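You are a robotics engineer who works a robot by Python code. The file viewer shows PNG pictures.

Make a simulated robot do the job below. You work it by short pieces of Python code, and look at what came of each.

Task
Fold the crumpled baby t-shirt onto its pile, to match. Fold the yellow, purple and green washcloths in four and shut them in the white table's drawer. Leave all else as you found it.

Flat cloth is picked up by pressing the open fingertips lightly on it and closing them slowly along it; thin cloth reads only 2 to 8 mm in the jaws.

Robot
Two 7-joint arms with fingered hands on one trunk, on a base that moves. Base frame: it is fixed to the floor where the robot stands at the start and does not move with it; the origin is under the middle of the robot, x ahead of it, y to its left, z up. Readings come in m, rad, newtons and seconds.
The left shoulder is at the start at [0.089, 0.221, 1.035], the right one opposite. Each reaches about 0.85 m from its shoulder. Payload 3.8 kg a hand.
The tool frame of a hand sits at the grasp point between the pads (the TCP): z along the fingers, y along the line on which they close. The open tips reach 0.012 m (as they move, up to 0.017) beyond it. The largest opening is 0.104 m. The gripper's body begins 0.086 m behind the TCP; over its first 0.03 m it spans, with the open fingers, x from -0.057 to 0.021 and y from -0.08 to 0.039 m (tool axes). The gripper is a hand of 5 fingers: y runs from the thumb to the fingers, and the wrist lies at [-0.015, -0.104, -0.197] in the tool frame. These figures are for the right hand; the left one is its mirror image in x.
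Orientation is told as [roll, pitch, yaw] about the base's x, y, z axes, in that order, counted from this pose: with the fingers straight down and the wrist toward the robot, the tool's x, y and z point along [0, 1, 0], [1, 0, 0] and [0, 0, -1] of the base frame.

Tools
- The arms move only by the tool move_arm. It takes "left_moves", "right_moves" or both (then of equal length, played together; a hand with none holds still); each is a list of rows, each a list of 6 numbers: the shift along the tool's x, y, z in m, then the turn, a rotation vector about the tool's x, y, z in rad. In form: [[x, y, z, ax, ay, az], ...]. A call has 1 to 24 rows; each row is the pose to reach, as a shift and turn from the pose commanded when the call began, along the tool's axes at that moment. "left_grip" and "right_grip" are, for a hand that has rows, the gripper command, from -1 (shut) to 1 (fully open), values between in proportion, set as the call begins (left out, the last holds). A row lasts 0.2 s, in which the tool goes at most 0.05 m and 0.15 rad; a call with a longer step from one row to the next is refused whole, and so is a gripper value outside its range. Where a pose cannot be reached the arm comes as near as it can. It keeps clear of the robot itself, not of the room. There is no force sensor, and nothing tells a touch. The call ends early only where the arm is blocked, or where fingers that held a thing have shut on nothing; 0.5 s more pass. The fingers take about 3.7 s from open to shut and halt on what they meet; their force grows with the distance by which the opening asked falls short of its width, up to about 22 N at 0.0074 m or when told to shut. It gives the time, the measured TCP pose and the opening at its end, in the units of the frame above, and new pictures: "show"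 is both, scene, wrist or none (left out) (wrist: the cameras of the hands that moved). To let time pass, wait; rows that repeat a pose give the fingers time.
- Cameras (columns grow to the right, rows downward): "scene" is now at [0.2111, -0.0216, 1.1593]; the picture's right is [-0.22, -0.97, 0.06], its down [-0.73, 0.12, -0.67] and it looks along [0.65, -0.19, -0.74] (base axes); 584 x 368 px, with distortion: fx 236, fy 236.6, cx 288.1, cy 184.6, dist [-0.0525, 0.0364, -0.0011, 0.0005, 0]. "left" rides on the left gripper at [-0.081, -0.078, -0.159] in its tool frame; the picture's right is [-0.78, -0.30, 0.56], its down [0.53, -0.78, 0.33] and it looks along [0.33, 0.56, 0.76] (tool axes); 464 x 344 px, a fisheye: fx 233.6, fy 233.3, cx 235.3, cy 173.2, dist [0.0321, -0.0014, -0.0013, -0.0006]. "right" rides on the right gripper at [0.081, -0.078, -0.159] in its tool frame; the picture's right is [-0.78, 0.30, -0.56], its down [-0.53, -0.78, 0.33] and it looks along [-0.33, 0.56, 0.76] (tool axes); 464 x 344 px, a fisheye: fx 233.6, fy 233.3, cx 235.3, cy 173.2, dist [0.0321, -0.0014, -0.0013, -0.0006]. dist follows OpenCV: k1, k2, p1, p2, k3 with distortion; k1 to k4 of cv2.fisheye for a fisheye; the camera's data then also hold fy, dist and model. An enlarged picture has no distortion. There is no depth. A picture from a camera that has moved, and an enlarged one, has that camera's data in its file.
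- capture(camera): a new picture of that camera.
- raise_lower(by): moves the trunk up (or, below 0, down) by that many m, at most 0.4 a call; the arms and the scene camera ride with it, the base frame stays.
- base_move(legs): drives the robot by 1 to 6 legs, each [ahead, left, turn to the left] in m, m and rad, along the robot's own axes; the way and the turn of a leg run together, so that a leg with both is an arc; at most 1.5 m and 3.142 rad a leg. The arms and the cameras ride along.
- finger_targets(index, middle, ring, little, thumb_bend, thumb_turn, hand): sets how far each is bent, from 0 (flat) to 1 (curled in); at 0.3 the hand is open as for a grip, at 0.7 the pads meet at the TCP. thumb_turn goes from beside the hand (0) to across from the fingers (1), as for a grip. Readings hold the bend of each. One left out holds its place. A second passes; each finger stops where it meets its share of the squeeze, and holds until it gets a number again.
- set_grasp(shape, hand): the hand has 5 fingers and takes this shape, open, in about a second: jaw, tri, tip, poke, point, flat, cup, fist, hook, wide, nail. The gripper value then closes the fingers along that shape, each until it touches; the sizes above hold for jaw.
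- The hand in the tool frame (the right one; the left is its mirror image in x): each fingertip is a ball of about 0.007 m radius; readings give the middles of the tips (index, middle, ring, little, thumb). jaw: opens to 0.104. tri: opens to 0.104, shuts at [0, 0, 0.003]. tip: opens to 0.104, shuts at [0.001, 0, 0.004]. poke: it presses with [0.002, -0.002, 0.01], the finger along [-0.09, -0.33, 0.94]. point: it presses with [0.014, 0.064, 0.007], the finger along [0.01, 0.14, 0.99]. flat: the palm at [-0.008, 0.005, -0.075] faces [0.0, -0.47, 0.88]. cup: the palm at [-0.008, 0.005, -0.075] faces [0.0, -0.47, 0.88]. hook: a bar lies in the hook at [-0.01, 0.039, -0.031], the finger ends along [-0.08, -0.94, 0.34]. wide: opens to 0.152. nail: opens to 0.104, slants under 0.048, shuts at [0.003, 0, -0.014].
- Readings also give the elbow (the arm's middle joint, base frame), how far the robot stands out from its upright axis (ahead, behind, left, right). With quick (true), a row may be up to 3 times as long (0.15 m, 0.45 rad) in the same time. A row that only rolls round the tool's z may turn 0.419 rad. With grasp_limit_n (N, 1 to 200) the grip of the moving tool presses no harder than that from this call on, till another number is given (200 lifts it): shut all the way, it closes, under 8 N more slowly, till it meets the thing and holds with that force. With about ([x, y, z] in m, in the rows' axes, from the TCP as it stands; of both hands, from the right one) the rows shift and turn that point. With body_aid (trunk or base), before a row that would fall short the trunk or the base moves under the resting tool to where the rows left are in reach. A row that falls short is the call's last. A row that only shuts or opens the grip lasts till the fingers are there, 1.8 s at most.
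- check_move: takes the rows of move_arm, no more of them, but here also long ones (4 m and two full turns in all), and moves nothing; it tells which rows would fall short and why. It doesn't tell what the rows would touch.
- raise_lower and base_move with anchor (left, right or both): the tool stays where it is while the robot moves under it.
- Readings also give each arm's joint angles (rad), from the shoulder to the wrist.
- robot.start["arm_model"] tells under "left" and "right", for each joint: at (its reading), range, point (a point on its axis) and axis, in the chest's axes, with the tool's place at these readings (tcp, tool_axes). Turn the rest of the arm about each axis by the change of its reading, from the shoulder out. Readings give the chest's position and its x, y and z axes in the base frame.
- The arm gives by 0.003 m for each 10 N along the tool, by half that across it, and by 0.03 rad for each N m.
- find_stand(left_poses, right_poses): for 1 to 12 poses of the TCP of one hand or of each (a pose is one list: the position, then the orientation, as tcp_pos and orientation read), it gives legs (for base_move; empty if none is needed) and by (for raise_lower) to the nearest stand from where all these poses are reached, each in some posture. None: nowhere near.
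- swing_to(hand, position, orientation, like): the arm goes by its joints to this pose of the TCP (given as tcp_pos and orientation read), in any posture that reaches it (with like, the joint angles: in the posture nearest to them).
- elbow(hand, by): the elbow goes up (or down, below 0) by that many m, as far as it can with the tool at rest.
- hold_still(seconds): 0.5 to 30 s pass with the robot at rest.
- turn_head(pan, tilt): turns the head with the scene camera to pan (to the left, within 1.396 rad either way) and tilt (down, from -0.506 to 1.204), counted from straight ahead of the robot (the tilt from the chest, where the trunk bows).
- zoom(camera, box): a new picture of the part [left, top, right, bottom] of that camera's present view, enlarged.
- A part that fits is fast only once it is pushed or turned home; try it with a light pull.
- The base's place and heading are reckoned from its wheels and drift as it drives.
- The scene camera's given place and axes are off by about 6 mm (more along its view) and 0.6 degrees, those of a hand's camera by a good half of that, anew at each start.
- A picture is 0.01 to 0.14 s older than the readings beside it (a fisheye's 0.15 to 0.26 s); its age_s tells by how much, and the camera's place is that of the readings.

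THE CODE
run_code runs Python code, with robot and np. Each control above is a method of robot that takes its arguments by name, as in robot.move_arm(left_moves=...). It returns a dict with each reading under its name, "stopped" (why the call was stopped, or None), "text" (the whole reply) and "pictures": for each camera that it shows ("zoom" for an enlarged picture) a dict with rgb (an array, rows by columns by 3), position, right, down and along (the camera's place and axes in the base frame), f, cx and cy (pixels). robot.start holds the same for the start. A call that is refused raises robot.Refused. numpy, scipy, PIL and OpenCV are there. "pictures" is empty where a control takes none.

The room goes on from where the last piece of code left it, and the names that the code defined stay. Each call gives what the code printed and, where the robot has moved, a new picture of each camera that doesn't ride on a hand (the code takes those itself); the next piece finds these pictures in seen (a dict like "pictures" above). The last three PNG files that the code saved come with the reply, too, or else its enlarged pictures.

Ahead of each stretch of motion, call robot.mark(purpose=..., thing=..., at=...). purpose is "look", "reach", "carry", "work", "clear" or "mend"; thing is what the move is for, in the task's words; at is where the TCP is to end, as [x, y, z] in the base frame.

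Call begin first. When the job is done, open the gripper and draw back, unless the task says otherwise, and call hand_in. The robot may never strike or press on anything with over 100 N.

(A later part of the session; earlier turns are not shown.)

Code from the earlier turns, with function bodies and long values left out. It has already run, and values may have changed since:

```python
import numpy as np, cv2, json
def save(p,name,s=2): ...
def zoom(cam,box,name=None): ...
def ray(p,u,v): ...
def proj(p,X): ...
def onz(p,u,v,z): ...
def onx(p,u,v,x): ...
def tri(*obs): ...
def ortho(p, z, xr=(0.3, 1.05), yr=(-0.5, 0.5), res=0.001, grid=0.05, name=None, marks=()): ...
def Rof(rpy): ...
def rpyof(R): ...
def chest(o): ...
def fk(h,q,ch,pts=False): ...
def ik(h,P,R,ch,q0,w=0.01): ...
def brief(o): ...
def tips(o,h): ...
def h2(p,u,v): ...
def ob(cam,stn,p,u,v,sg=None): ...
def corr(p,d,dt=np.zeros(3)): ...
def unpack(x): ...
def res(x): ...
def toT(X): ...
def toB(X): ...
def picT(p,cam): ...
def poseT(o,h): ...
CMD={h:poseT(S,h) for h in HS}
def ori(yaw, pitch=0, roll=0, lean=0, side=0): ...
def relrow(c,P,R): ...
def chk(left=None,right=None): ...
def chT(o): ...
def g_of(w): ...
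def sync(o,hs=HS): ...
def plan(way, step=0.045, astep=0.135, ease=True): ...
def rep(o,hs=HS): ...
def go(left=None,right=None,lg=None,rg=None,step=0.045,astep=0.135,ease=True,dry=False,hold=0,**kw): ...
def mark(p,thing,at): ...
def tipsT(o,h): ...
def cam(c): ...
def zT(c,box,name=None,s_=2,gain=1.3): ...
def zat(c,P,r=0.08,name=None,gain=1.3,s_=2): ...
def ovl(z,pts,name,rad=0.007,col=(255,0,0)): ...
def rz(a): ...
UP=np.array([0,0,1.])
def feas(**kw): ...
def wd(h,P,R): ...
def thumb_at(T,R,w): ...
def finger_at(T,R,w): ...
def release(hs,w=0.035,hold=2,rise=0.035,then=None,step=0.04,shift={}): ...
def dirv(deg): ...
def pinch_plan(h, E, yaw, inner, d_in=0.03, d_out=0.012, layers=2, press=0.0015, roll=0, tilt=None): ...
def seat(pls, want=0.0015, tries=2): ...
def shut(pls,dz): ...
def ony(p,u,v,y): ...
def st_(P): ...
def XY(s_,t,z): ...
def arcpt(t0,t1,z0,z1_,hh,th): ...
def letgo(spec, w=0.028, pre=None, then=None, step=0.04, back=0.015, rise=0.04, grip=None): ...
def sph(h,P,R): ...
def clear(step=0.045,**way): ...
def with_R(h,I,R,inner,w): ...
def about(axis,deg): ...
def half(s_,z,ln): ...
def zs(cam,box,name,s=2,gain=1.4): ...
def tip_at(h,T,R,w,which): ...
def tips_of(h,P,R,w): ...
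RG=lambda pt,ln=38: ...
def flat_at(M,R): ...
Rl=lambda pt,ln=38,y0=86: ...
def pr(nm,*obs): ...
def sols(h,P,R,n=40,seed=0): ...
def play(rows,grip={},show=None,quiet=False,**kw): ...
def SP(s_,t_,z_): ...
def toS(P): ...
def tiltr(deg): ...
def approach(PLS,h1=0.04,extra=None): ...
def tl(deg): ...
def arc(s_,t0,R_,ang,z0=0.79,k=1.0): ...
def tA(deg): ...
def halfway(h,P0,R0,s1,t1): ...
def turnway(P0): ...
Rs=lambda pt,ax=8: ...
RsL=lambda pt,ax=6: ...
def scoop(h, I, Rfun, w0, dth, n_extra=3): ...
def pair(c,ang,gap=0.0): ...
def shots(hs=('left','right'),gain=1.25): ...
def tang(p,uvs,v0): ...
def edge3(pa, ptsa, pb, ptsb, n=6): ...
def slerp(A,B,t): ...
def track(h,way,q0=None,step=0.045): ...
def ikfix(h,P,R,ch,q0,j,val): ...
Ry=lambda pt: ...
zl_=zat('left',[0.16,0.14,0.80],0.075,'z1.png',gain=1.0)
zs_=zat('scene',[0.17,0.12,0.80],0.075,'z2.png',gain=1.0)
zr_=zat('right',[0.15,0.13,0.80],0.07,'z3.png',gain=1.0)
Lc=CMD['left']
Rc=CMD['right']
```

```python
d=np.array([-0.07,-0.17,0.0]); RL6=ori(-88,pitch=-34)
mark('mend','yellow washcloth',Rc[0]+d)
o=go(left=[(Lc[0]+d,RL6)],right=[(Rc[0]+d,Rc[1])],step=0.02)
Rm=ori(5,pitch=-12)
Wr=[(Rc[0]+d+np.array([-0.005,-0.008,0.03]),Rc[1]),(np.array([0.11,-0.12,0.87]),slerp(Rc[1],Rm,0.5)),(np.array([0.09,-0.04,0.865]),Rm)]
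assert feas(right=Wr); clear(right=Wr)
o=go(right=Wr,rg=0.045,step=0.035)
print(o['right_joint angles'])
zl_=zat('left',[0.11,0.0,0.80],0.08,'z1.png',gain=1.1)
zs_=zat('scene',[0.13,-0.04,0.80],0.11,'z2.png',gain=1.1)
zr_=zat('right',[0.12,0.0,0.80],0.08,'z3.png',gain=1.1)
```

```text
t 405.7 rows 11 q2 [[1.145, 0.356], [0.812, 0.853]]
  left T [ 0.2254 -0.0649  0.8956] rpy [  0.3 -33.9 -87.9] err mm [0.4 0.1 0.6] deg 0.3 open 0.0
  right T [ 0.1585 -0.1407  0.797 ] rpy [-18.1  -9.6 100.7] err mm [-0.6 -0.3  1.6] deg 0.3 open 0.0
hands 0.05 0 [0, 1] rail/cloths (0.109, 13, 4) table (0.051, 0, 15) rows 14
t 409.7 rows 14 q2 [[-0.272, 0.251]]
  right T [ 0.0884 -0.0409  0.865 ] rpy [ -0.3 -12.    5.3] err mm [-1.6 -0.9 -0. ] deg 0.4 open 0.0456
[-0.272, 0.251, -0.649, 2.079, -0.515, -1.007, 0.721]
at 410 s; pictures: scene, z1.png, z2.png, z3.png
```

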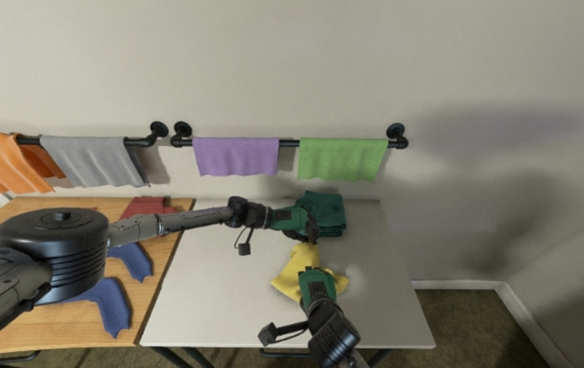

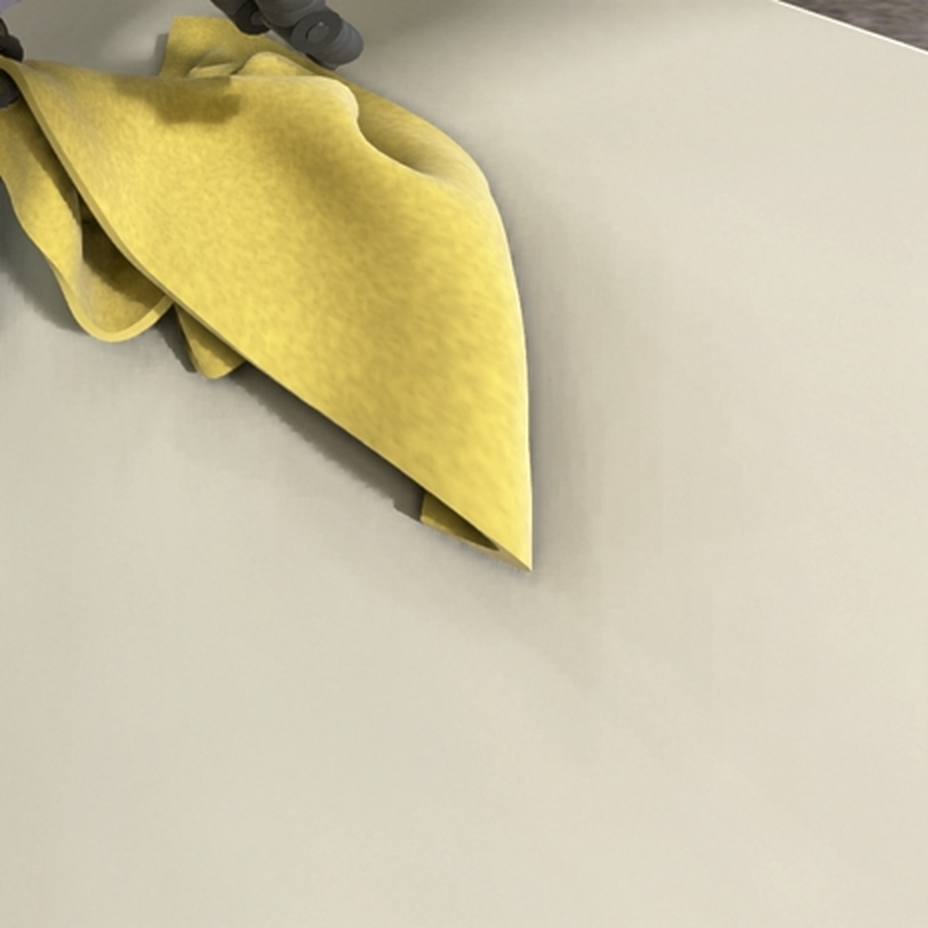

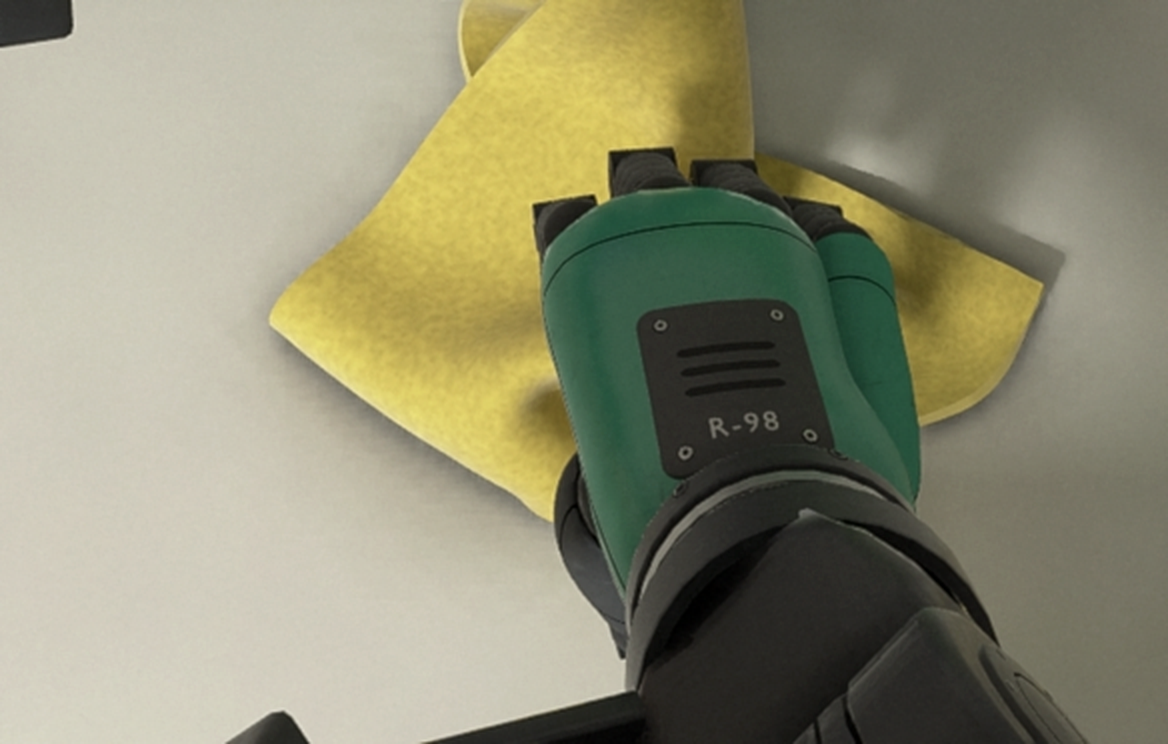

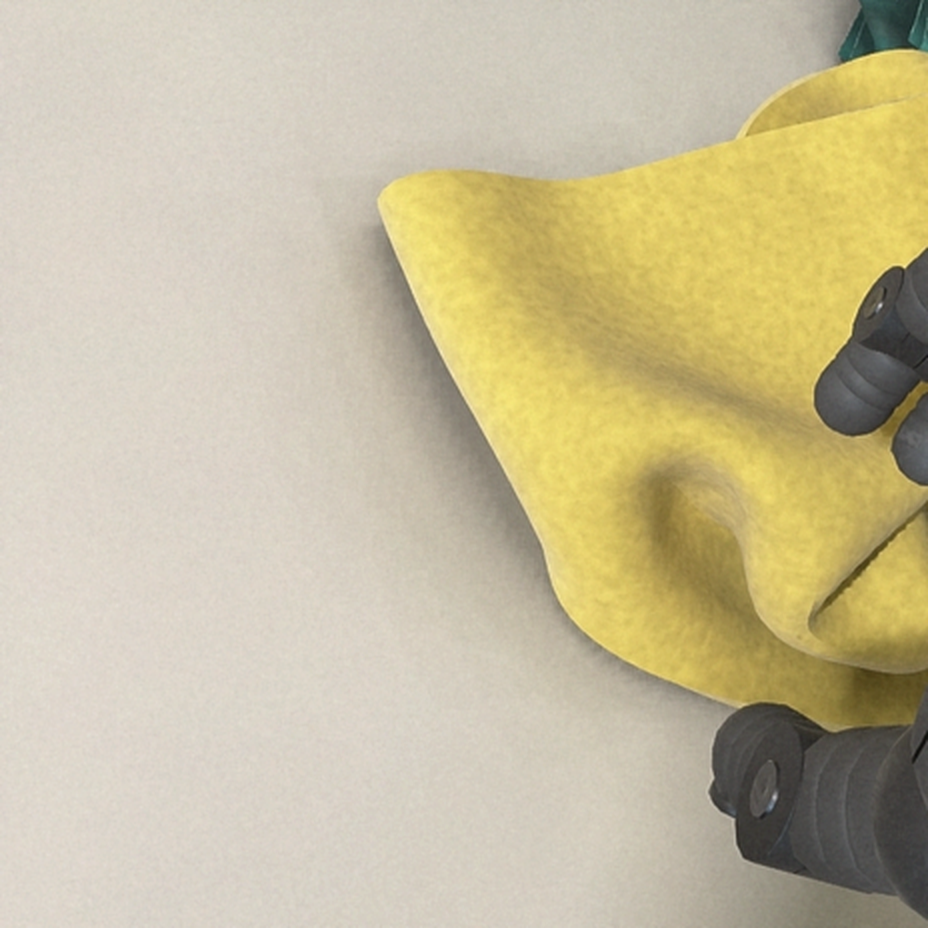

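```python
A_=pr('roll left end',(zl_,532,570),(zs_,270,320),(zr_,379,200))
edge3(zs_,[(320,362),(400,420),(480,472),(520,497)],zr_,[(379,200),(420,310),(470,410),(520,500),(545,555)])
print('held edge'); edge3(zr_,[(440,171),(500,174),(560,181),(650,167),(740,140)],zl_,[(532,570),(470,520),(400,470),(300,400),(240,355),(175,300),(110,230)])
print('ear tip',onz(zl_,422,520,0.786).round(3),'Cf',onz(zl_,212,378,0.786).round(3))
print(proj(zr_,tipsT(o,'right')[[0,4]]).round(0))
```

```text
roll left end [0.147 0.051 0.799] [2.1 2.7 2.2]
   [0.128 0.034 0.809] [0.1 0.1]
   [0.113 0.012 0.808] [0.1 0.1]
   [ 0.1   -0.01   0.807] [0. 0.]
   [ 0.099 -0.017  0.8  ] [4.1 4.1]
held edge
   [0.156 0.044 0.81 ] [0. 0.]
   [0.165 0.035 0.81 ] [0. 0.]
   [0.176 0.025 0.809] [0. 0.]
   [0.189 0.011 0.817] [0.1 0.1]
   [ 0.198 -0.001  0.831] [0. 0.]
ear tip [0.163 0.043 0.786] Cf [0.205 0.009 0.786]
[[855. 394.]
 [764. 751.]]
at 410 s; pictures: none, as the robot has not moved
```

```python
Ry2=lambda pt: ori(-27,pitch=pt)
plR=scoop('right',np.array([0.159,0.023,0.7945]),Ry2,0.040,-0.002)
print(np.round(tips_of('right',plR['start'],plR['R'],0.04),3))
mark('reach','yellow washcloth',plR['start'])
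ex={'right':[(np.array([0.115,0.005,0.862]),slerp(CMD['right'][1],plR['R'],0.6))]}
o=approach({'right':plR},0.045,ex)
print(tipsT(o,'right').round(3))
zl_=zat('left',[0.145,0.035,0.80],0.055,'z1.png',gain=1.2)
zr_=zat('right',[0.145,0.035,0.80],0.055,'z3.png',gain=1.2)
```

```text
[[0.159 0.023 0.794]
 [0.151 0.008 0.794]
 [0.107 0.043 0.792]]
hands 0.014 4 [5, 3] rail/cloths (0.109, 5, 4) table (0.042, 5, 9) rows 6
t 411.9 rows 8 q2 [[0.197, -0.019]]
  right T [0.1308 0.0287 0.7995] rpy [ -0.1  -3.6 -26.7] err mm [-0.8 -1.5  2.5] deg 0.6 open 0.0403
[[ 0.158  0.022  0.797]
 [ 0.15   0.006  0.798]
 [ 0.143 -0.008  0.801]
 [ 0.137 -0.022  0.813]
 [ 0.106  0.042  0.795]]
at 412 s; pictures: scene, z1.png, z3.png
```

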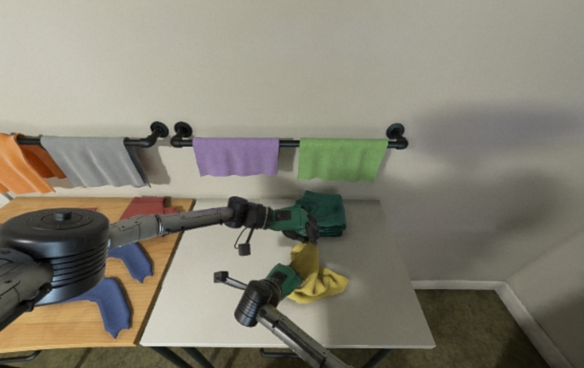

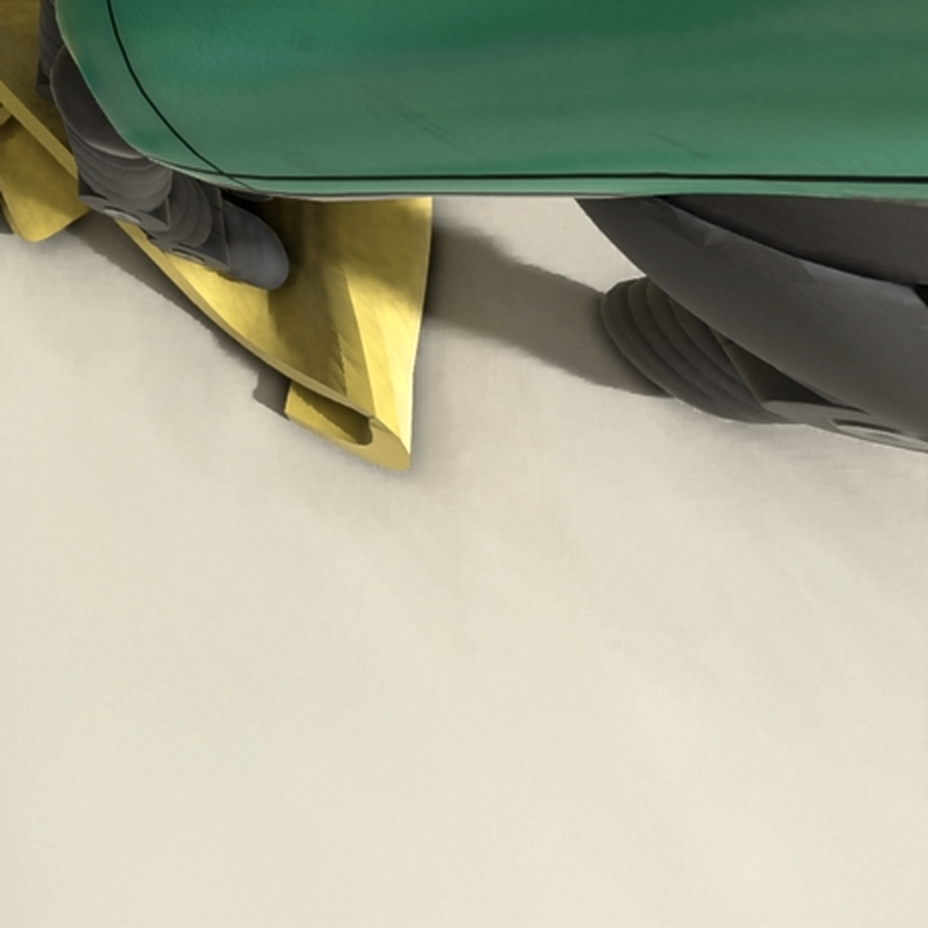

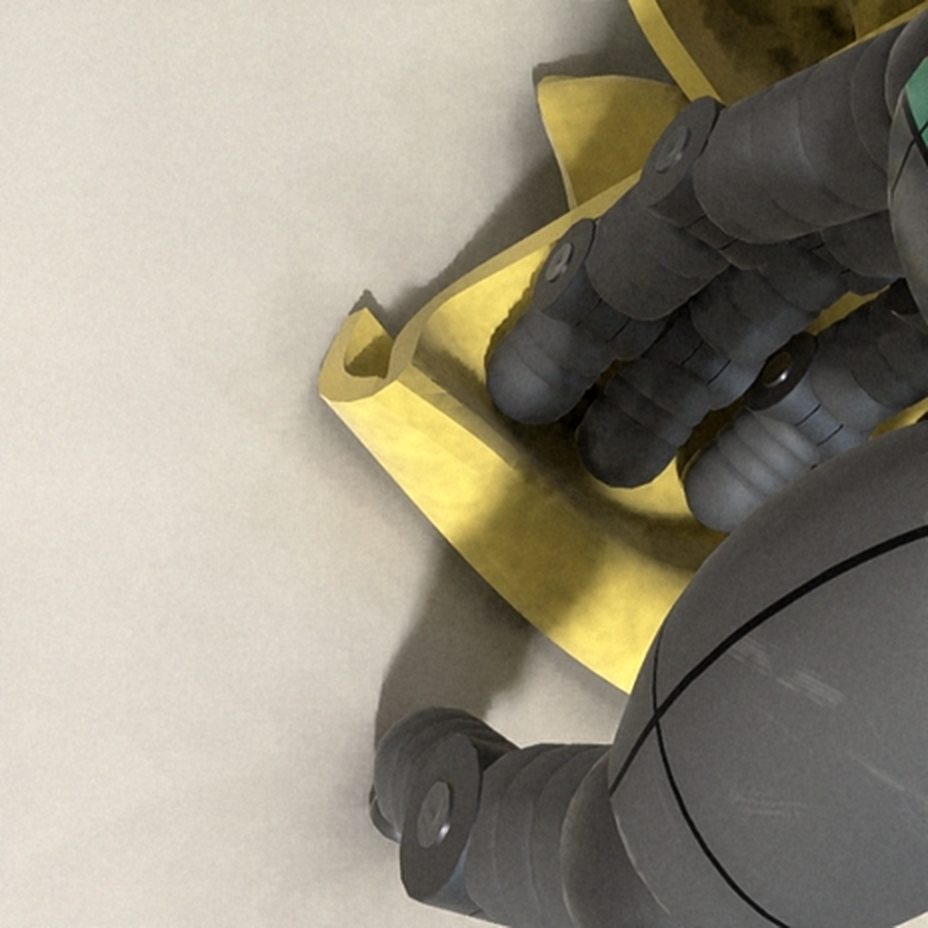

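```python
o=shut({'right':plR},{'right':0.0005})
print(o['right_opening'])
zr_=zat('right',[0.15,0.028,0.80],0.05,'z3.png',gain=1.3)
zl_=zat('left',[0.15,0.03,0.80],0.055,'z1.png',gain=1.3)
```

```text
t 414.0 rows 10 q2 [[0.213, -0.016]]
  right T [0.1462 0.0218 0.8016] rpy [  0.2 -10.3 -27. ] err mm [-2.  -0.   4.2] deg 0.3 open 0.0
right [ 0.0059  0.0031  0.0037 -0.0113  0.0042  0.0044  0.     -0.0132  0.0042]
0.0
at 414 s; pictures: scene, z3.png, z1.png
```

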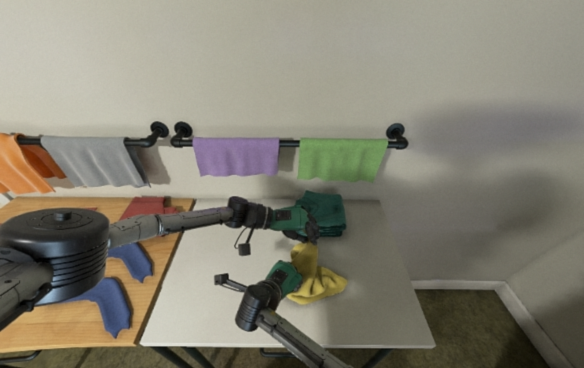

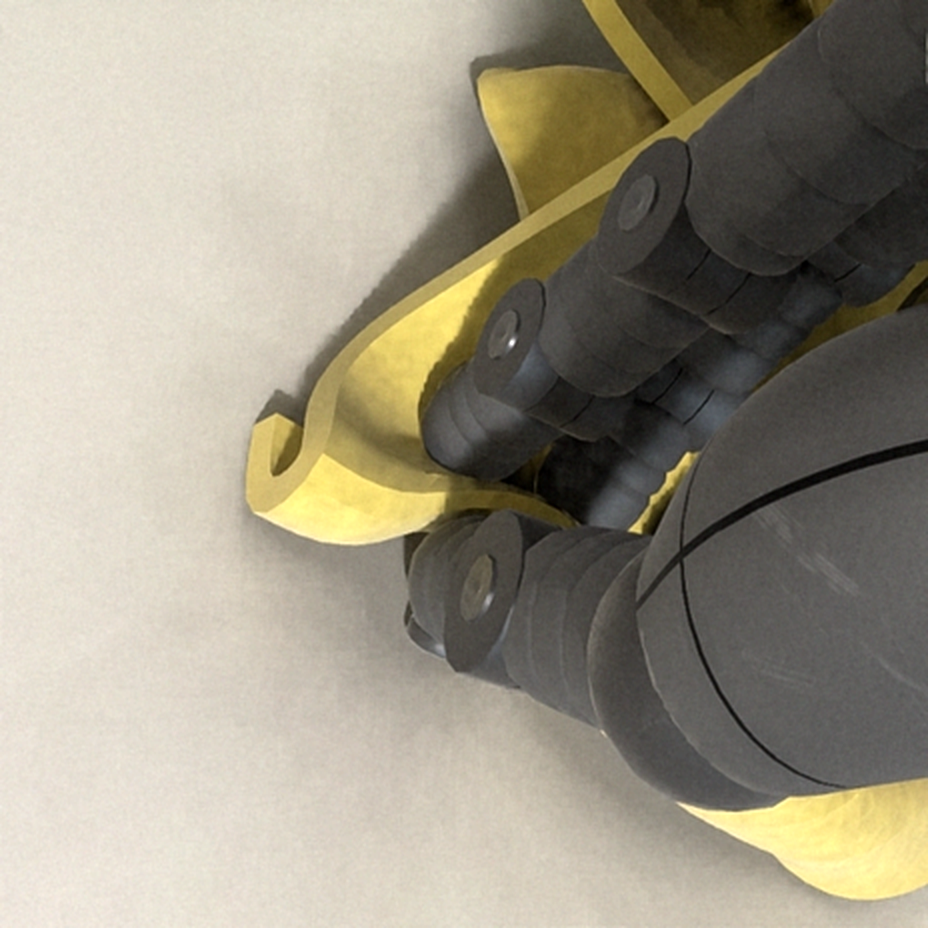

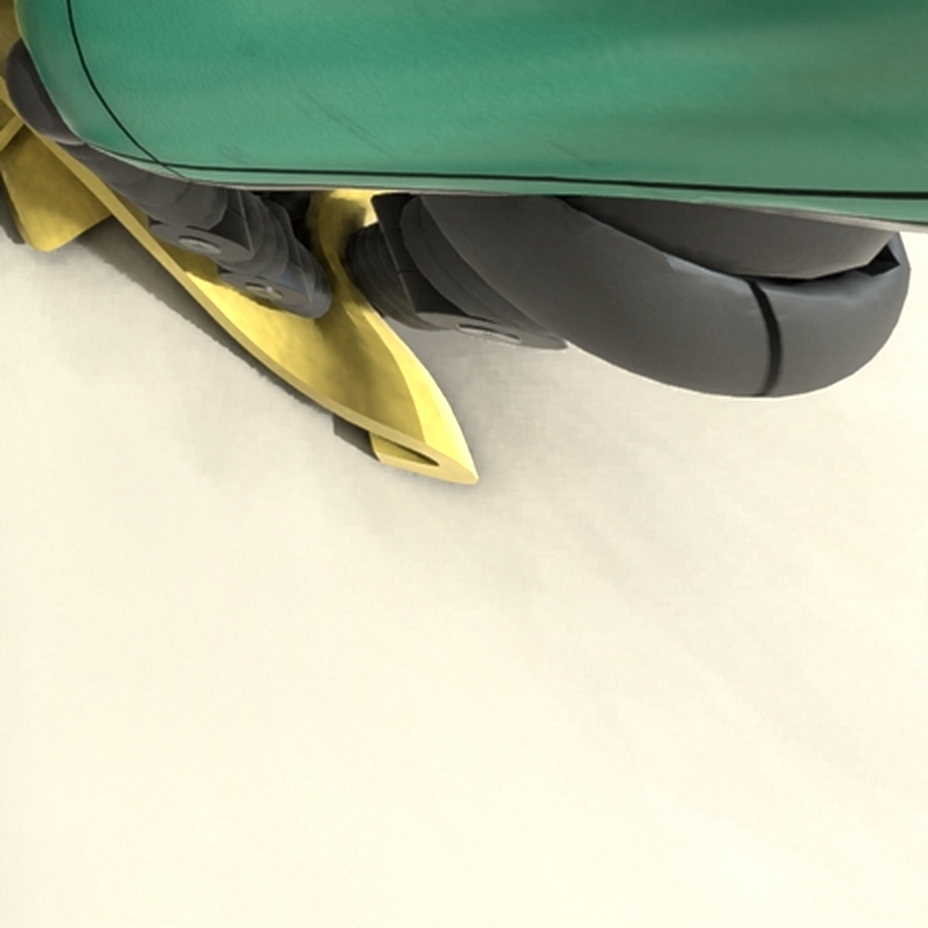

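```python
def prs(c,a,gap,dzz,yl,pl,yr,pr_):
    c=np.array(c,float); d=dirv(a)*gap/2+UP*dzz/2
    return (c+d,ori(yl,pitch=pl)),(c-d,ori(yr,pitch=pr_))
S=[prs((0.192,-0.025,0.895),-35,0.135,0.06,-85,-32,-10,-10),
   prs((0.205,-0.06,0.965),15,0.15,0.02,-70,-28,35,-12),
   prs((0.215,-0.14,1.03),62,0.156,0.0,-48,-22,68,-14),
   prs((0.22,-0.22,1.06),90,0.158,0.0,-30,-20,85,-15)]
WL=[s[0] for s in S]; WR=[s[1] for s in S]
print([wd('left',*w_) for w_ in WL],[wd('right',*w_) for w_ in WR])
ok=feas(left=WL,right=WR); clear(left=WL,right=WR,step=0.02)
print(track('left',WL)[::3].round(2)); print(track('right',WR)[::3].round(2))
```

```text
[0.57, 0.526, 0.446, 0.437] [0.438, 0.331, 0.422, 0.53]
hands 0.029 0 [5, 5] rail/cloths (0.072, 10, 1) table (0.041, 0, 9) rows 25
[[ 1.19  0.36 -1.83  0.99 -0.06  0.73  1.16  0.    0.  ]
 [ 1.45  0.52 -1.96  1.38 -0.02  0.26  1.42  0.    0.  ]
 [ 1.74  0.45 -2.13  1.75  0.26 -0.36  1.58  0.    0.  ]
 [ 1.78  0.19 -2.04  1.78  0.5  -0.87  1.71  0.    0.  ]]
[[ 0.21  0.03 -0.98  1.48 -0.64 -1.42  1.44  0.    0.  ]
 [ 0.21  0.31 -0.98  1.92 -0.38 -1.33  1.07  0.    0.  ]
 [ 0.27  0.68 -0.91  2.16  0.06 -1.07  0.78  0.    0.  ]
 [ 0.45  1.1  -0.88  2.2   0.81 -0.68  0.26  0.    0.  ]
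 [ 0.52  1.18 -0.65  1.87  1.86 -0.91 -0.89  0.    0.  ]
 [ 0.81  0.98 -0.64  1.3   2.01 -1.5  -1.37  0.    0.  ]]
at 414 s; pictures: scene
```

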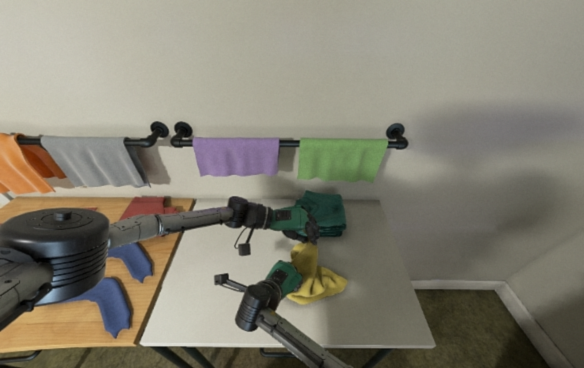

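```python
assert ok
mark('carry','yellow washcloth',WR[-1][0])
o=go(left=WL,right=WR,step=0.03,astep=0.12,hold=1)
print(o['left_joint angles'],o['right_joint angles'])
zl_=zat('left',[0.22,-0.22,0.93],0.15,'z1.png',gain=1.2)
zr_=zat('right',[0.22,-0.22,0.93],0.15,'z2.png',gain=1.2)
zs_=zat('scene',[0.22,-0.22,0.92],0.17,'z3.png',gain=1.2)
```

```text
t 418.5 rows 20 q2 [[1.759, 0.199], [0.85, 1.023]]
  left T [ 0.2206 -0.1418  1.0602] rpy [  0.4 -20.1 -30.1] err mm [ 0.6 -0.8  0.2] deg 0.4 open 0.0
  right T [ 0.2188 -0.2987  1.061 ] rpy [ -0.2 -14.8  85.4] err mm [-1.2  0.3  1. ] deg 0.4 open 0.0
[1.759, 0.199, -2.011, 1.785, 0.497, -0.89, 1.676] [0.85, 1.023, -0.719, 1.316, 2.061, -1.466, -1.386]
at 420 s; pictures: scene, z1.png, z2.png, z3.png
```

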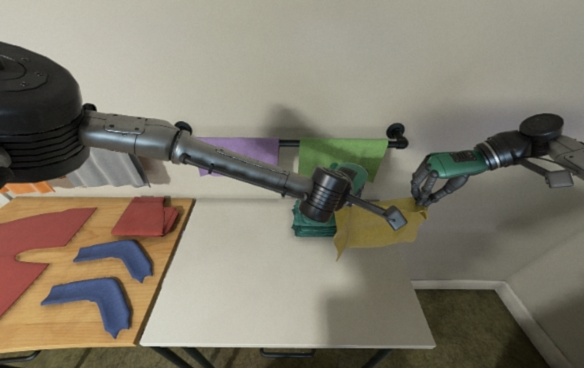

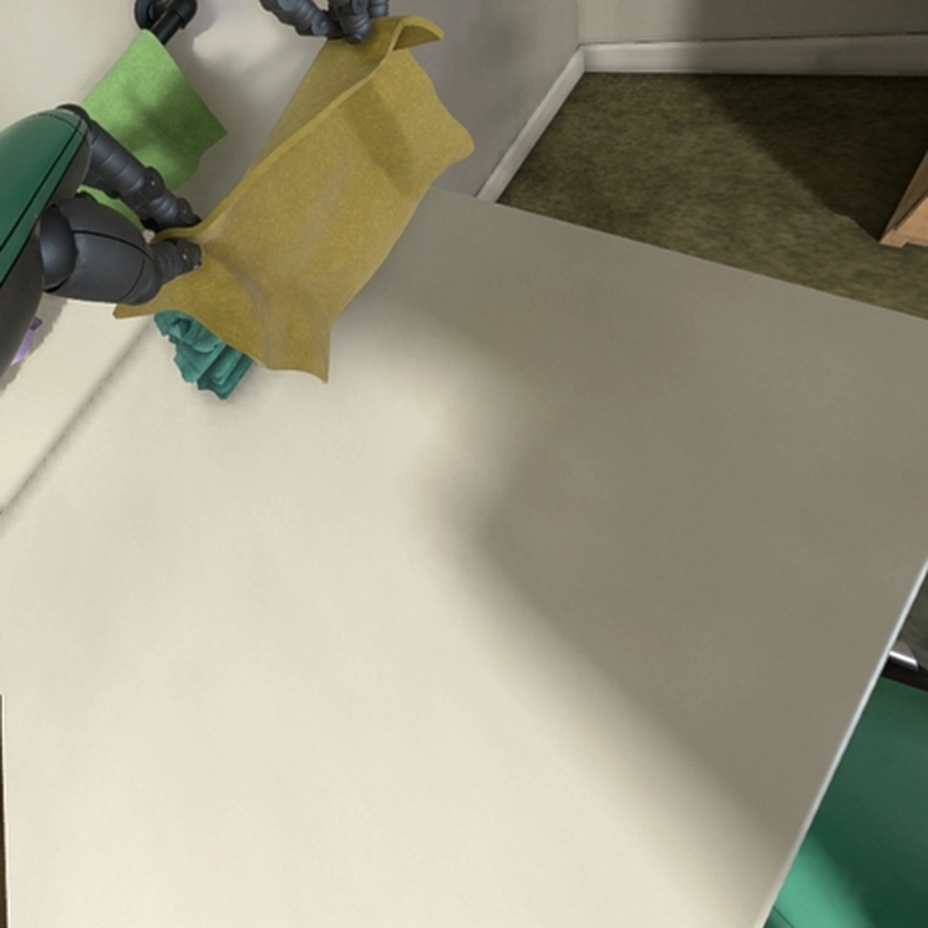

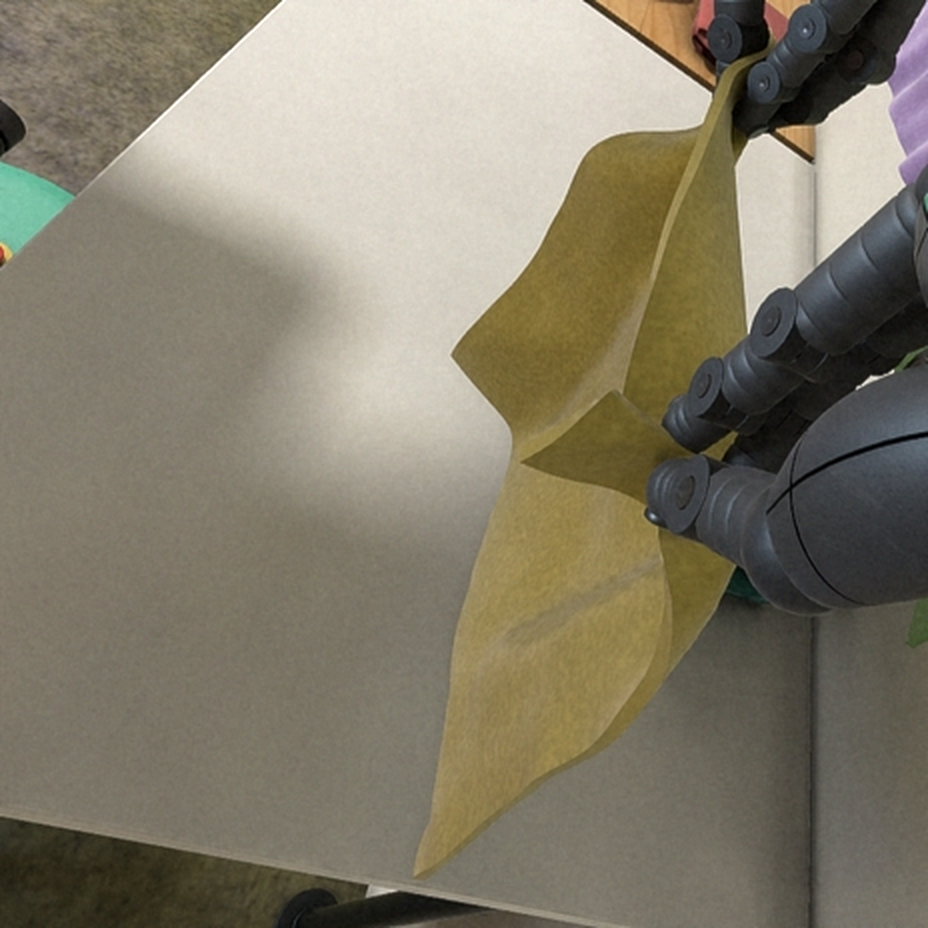

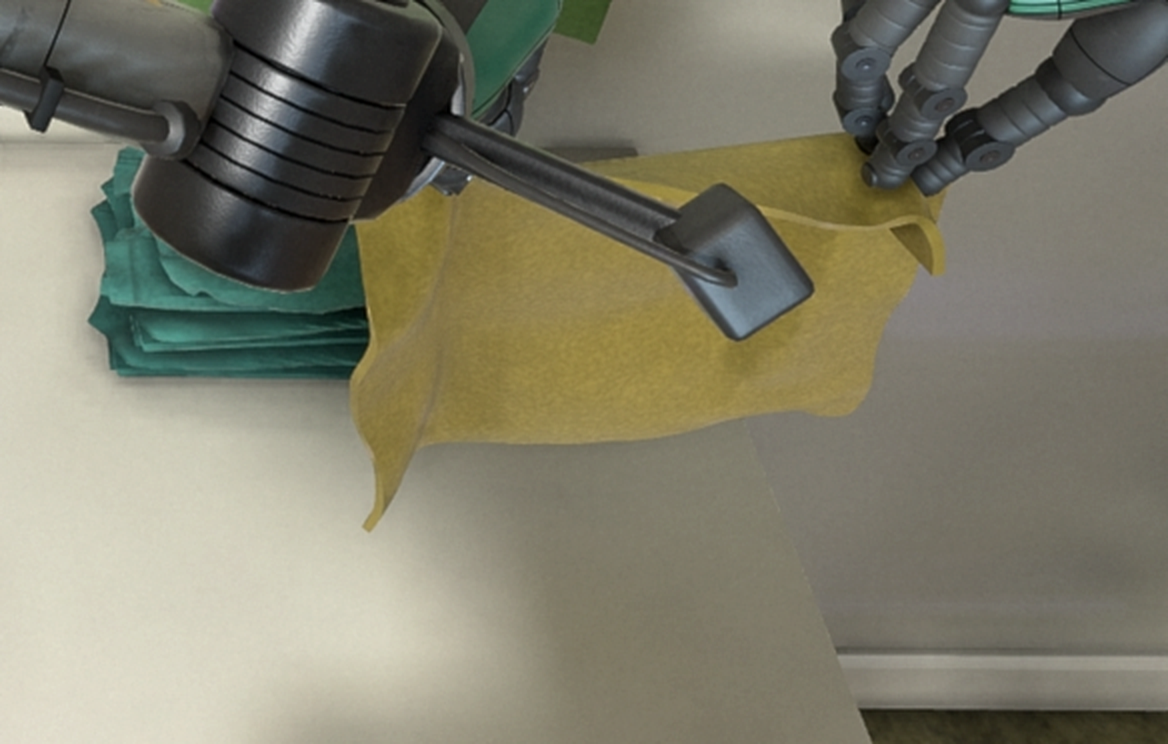

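```python
pr('Cf',(zl_,327,382),(zr_,452,355),(zs_,368,531))
pr('Cr',(zl_,472,150),(zr_,416,877))
pr('Cr2',(zs_,850,413),(zr_,416,877))
pr('Cn',(zl_,443,37),(zr_,520,461),(zs_,935,274))
pr('bend bottom',(zl_,330,325),(zr_,512,435),(zs_,420,445))
print('Cl',[ony(zl_,113,315,v).round(3) for v in (-0.09,-0.10,-0.11)])
print('bottom'); edge3(zs_,[(480,442),(570,443),(660,435),(750,417)],zr_,[(512,435),(505,490),(480,550),(460,620),(450,700),(435,800),(416,877)])
```

```text
Cf [ 0.202 -0.132  0.832] [17.5  8.8  8.8]
Cr [ 0.234 -0.366  0.857] [13.3 13.3]
Cr2 [ 0.244 -0.365  0.86 ] [3.3 3.3]
Cn [ 0.18  -0.31   1.036] [1.5 1.5 0.9]
bend bottom [ 0.242 -0.166  0.831] [4.  2.  2.4]
Cl [array([ 0.219, -0.09 ,  1.062]), array([ 0.193, -0.1  ,  1.082]), array([ 0.168, -0.11 ,  1.102])]
bottom
   [ 0.247 -0.2    0.824] [0. 0.]
   [ 0.243 -0.242  0.83 ] [0. 0.]
   [ 0.249 -0.288  0.829] [0. 0.]
   [ 0.252 -0.329  0.84 ] [0. 0.]
at 420 s; pictures: none, as the robot has not moved
```

```python
def hp(u,z,yl,pl,yr,pr_,vl=-0.208,gap=0.16,du=0.008):
    return (np.array([u,vl,z]),ori(yl,pitch=pl)),(np.array([u+du,vl-gap,z+0.0]),ori(yr,pitch=pr_))
for ylf,plf in ((-25,-30),(-35,-30),(-25,-18)):
    S=[hp(0.265,1.052,-52,-20,72,-15,vl=-0.195),hp(0.262,1.025,-52,-22,72,-15),hp(0.215,0.985,-48,-24,73,-15),hp(0.15,0.92,-40,-26,75,-15),hp(0.095,0.86,-32,-28,78,-15),hp(0.055,0.815,ylf,plf,80,-15)]
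    WL=[s[0] for s in S]; WR=[s[1] for s in S]
    print([wd('left',*w_) for w_ in WL],[wd('right',*w_) for w_ in WR])
    ok=feas(left=WL,right=WR); clear(left=WL,right=WR,step=0.02); print(ok,track('left',WL)[-1].round(2),track('right',WR)[-1].round(2))
```

```text
[0.515, 0.523, 0.493, 0.477, 0.492, 0.52] [0.571, 0.58, 0.554, 0.532, 0.529, 0.535]
hands 0.087 4 [1, 1] rail/cloths (0.073, 4, 9) table (0.031, 21, 7) rows 22
True [ 0.83 -0.1  -2.1   1.36 -0.44 -1.27  1.95  0.    0.  ] [ 0.14  1.16 -0.68  1.27  2.33 -1.11 -2.02  0.    0.  ]
[0.515, 0.523, 0.493, 0.477, 0.492, 0.508] [0.571, 0.58, 0.554, 0.532, 0.529, 0.535]
hands 0.087 4 [1, 1] rail/cloths (0.073, 4, 9) table (0.031, 21, 7) rows 22
True [ 0.9  -0.03 -2.14  1.43 -0.49 -1.11  1.96  0.    0.  ] [ 0.14  1.16 -0.68  1.27  2.33 -1.11 -2.02  0.    0.  ]
[0.515, 0.523, 0.493, 0.477, 0.492, 0.51] [0.571, 0.58, 0.554, 0.532, 0.529, 0.535]
hands 0.087 4 [1, 1] rail/cloths (0.073, 4, 9) table (0.044, 21, 7) rows 22
True [ 0.89 -0.09 -2.02  1.42 -0.16 -1.2   1.79  0.    0.  ] [ 0.14  1.16 -0.68  1.27  2.33 -1.11 -2.02  0.    0.  ]
at 423 s; pictures: scene
```

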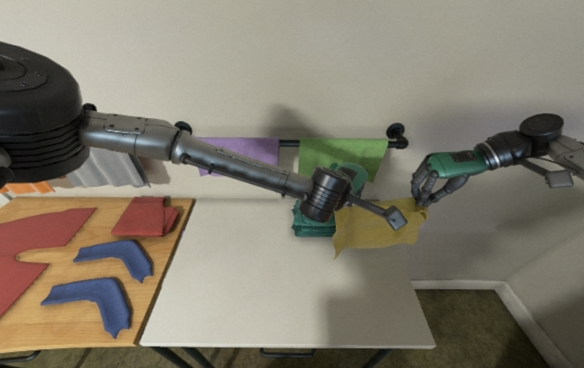

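```python
S=[hp(0.265,1.052,-52,-20,72,-15,vl=-0.195),hp(0.262,1.025,-52,-22,72,-15),hp(0.215,0.985,-48,-24,73,-15),hp(0.15,0.92,-40,-26,75,-15),hp(0.095,0.86,-32,-28,78,-15),hp(0.055,0.815,-27,-28,80,-15)]
WL=[s[0] for s in S]; WR=[s[1] for s in S]
mark('work','yellow washcloth',WR[-1][0])
o=go(left=WL[:4],right=WR[:4],step=0.024,astep=0.1)
zl_=zat('left',[0.22,-0.26,0.83],0.15,'z1.png',gain=1.3)
zr_=zat('right',[0.22,-0.3,0.83],0.14,'z2.png',gain=1.3)
zs_=zat('scene',[0.2,-0.28,0.83],0.15,'z3.png',gain=1.3)
```

```text
t 425.9 rows 13 q2 [[1.164, 0.108], [0.403, 1.161]]
  left T [ 0.1511 -0.2092  0.9208] rpy [  0.2 -26.2 -40. ] err mm [ 1.1 -1.2  0.8] deg 0.3 open 0.0
  right T [ 0.1582 -0.3692  0.9205] rpy [ -0.1 -14.5  75.1] err mm [ 0.2 -1.2  0.5] deg 0.5 open 0.0
at 426 s; pictures: scene, z1.png, z2.png, z3.png
```

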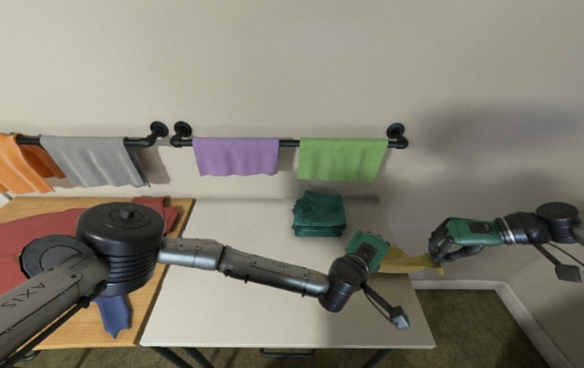

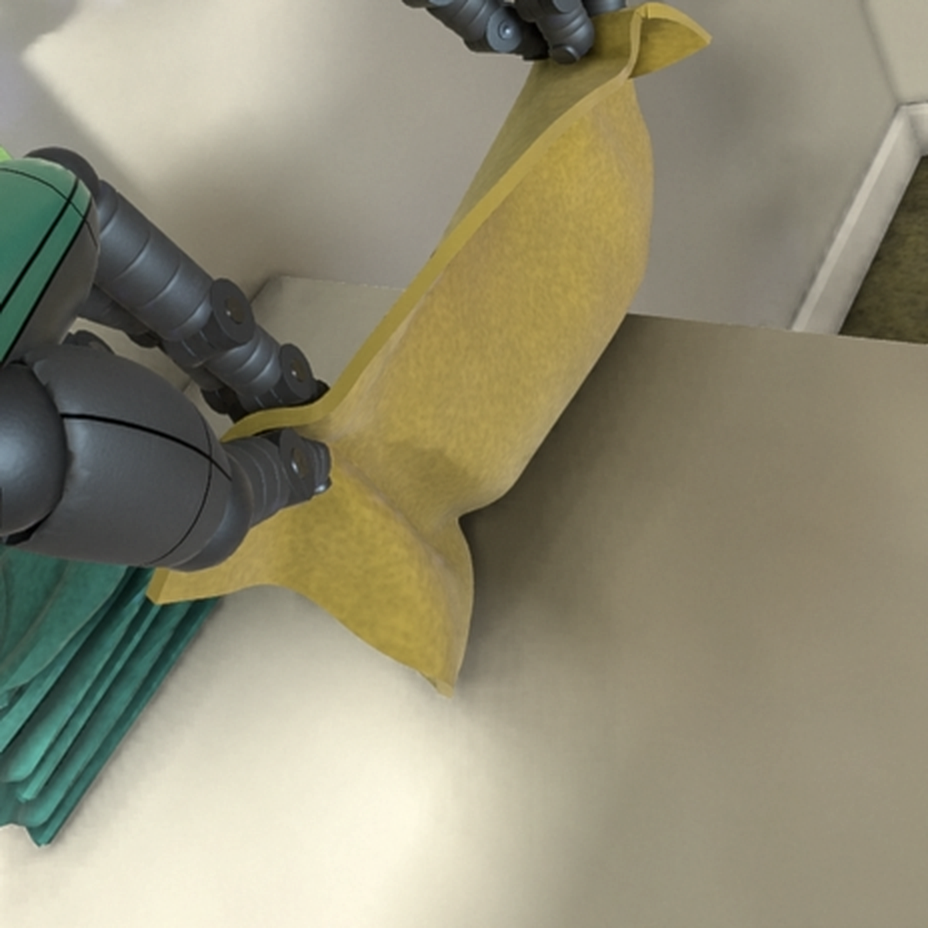

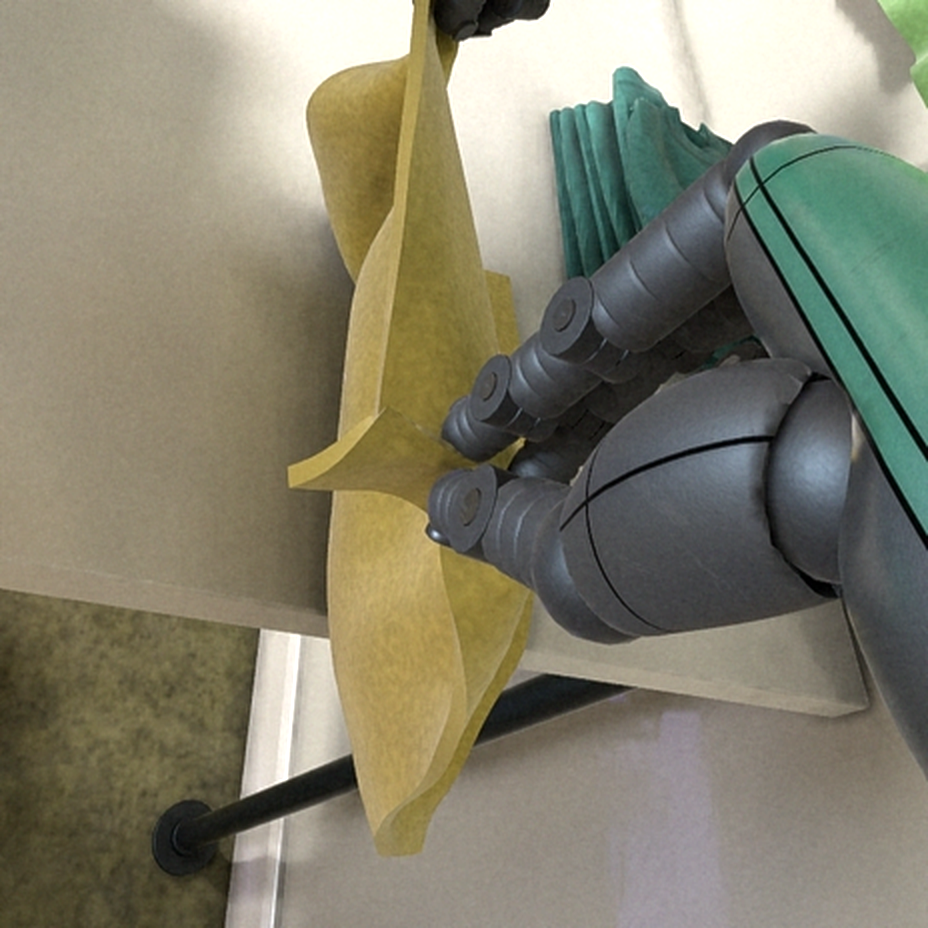

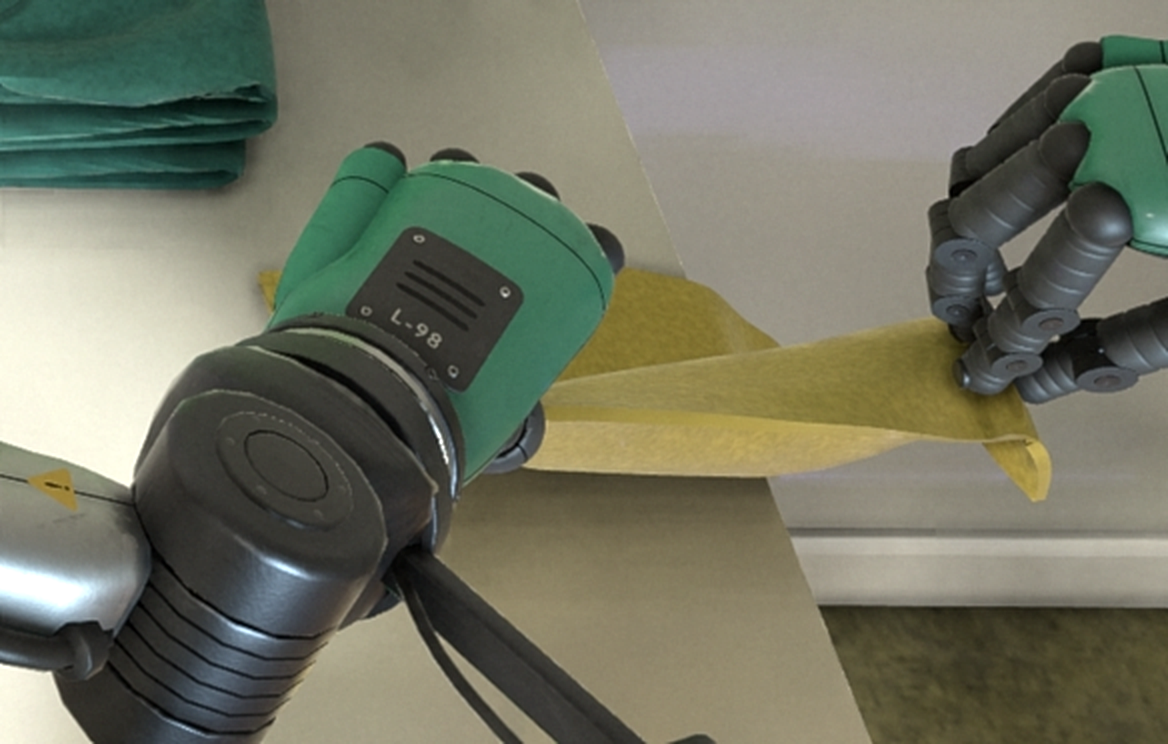

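```python
def hp(u,z,yl,pl,yr,pr_,vl=-0.192,gap=0.162,du=0.006,lr=0):
    return (np.array([u,vl,z]),ori(yl,pitch=pl)),(np.array([u+du,vl-gap,z+0.0]),ori(yr,pitch=pr_,lean=lr))
S=[hp(0.175,0.97,-44,-20,75,-15,vl=-0.205),hp(0.15,1.04,-48,-10,75,-15,lr=-8),hp(0.08,1.052,-52,-4,78,-15,lr=-16),hp(0.035,1.045,-52,-2,80,-15,lr=-20)]
S2=[hp(0.045,1.018,-52,-2,80,-15,lr=-20),hp(0.10,0.98,-50,0,78,-15,lr=-20),hp(0.17,0.935,-46,0,75,-15,lr=-18),hp(0.235,0.895,-42,-2,72,-15,lr=-12)]
WL=[s[0] for s in S+S2]; WR=[s[1] for s in S+S2]
print([wd('left',*w_) for w_ in WL],[wd('right',*w_) for w_ in WR])
ok=feas(left=WL,right=WR); clear(left=WL,right=WR,step=0.02); print(ok); print(track('left',WL)[::2].round(2)); print(track('right',WR)[::2].round(2))
```

```text
[0.472, 0.446, 0.414, 0.394, 0.405, 0.454, 0.513, 0.567] [0.529, 0.501, 0.469, 0.45, 0.464, 0.513, 0.571, 0.616]
hands 0.073 13 [1, 1] rail/cloths (0.088, 26, 10) table (0.125, 26, 9) rows 27
True
[[ 1.24  0.11 -1.91  1.59 -0.01 -0.82  1.58  0.    0.  ]
 [ 1.55  0.14 -1.89  1.7   0.58 -0.76  1.3   0.    0.  ]
 [ 1.69  0.13 -1.85  1.86  0.9  -0.86  1.17  0.    0.  ]
 [ 1.66  0.07 -1.88  1.94  0.84 -0.95  1.27  0.    0.  ]
 [ 1.58  0.04 -1.95  1.67  0.89 -0.81  1.13  0.    0.  ]
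 [ 1.48 -0.03 -1.99  1.35  0.95 -0.68  1.01  0.    0.  ]
 [ 1.38 -0.12 -2.01  1.05  1.02 -0.56  0.88  0.    0.  ]]
[[ 0.46  1.15 -0.64  1.28  2.19 -1.23 -1.64  0.    0.  ]
 [ 0.57  1.23 -0.63  1.4   2.18 -1.33 -1.4   0.    0.  ]
 [ 0.5   1.44 -0.64  1.6   2.34 -1.38 -1.29  0.    0.  ]
 [ 0.41  1.55 -0.73  1.67  2.44 -1.35 -1.38  0.    0.  ]
 [ 0.59  1.22 -0.78  1.36  2.2  -1.44 -1.32  0.    0.  ]
 [ 0.77  0.93 -0.84  0.95  2.05 -1.48 -1.42  0.    0.  ]
 [ 0.94  0.68 -0.88  0.49  1.97 -1.47 -1.64  0.    0.  ]]
at 426 s; pictures: scene
```

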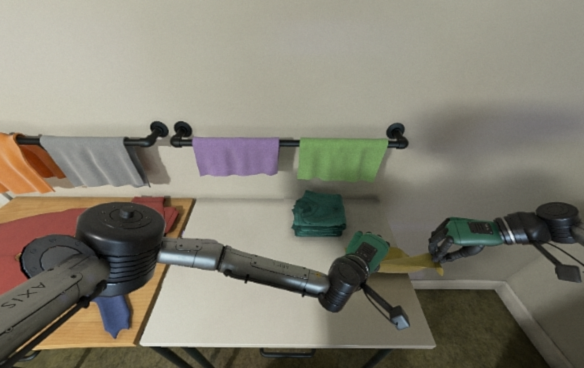

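```python
S=[hp(0.175,0.97,-44,-20,75,-15,vl=-0.205),hp(0.155,1.04,-48,-10,75,-15,lr=-8),hp(0.09,1.052,-52,-4,76,-15,lr=-16),hp(0.055,1.045,-52,-2,78,-15,lr=-20)]
WL=[s[0] for s in S]; WR=[s[1] for s in S]
mark('mend','yellow washcloth',WR[-1][0])
o=go(left=WL,right=WR,step=0.028,astep=0.1,hold=1)
print(o['left_joint angles'],o['right_joint angles'])
zl_=zat('left',[0.06,-0.24,0.92],0.15,'z1.png',gain=1.3)
zr_=zat('right',[0.06,-0.26,0.92],0.14,'z2.png',gain=1.3)
zs_=zat('scene',[0.06,-0.27,0.92],0.16,'z3.png',gain=1.3)
```

```text
t 428.7 rows 11 q2 [[1.724, 0.075], [0.431, 1.555]]
  left T [ 0.0556 -0.1937  1.0451] rpy [  0.1  -1.9 -51.5] err mm [ 0.6 -1.7  0.1] deg 0.5 open 0.0
  right T [ 0.0619 -0.3555  1.0457] rpy [19.4 -9.6 73.7] err mm [ 0.9 -1.5  0.7] deg 0.6 open 0.0
[1.724, 0.075, -1.861, 1.916, 0.93, -0.93, 1.239] [0.431, 1.555, -0.681, 1.677, 2.424, -1.363, -1.302]
at 430 s; pictures: scene, z1.png, z2.png, z3.png
```

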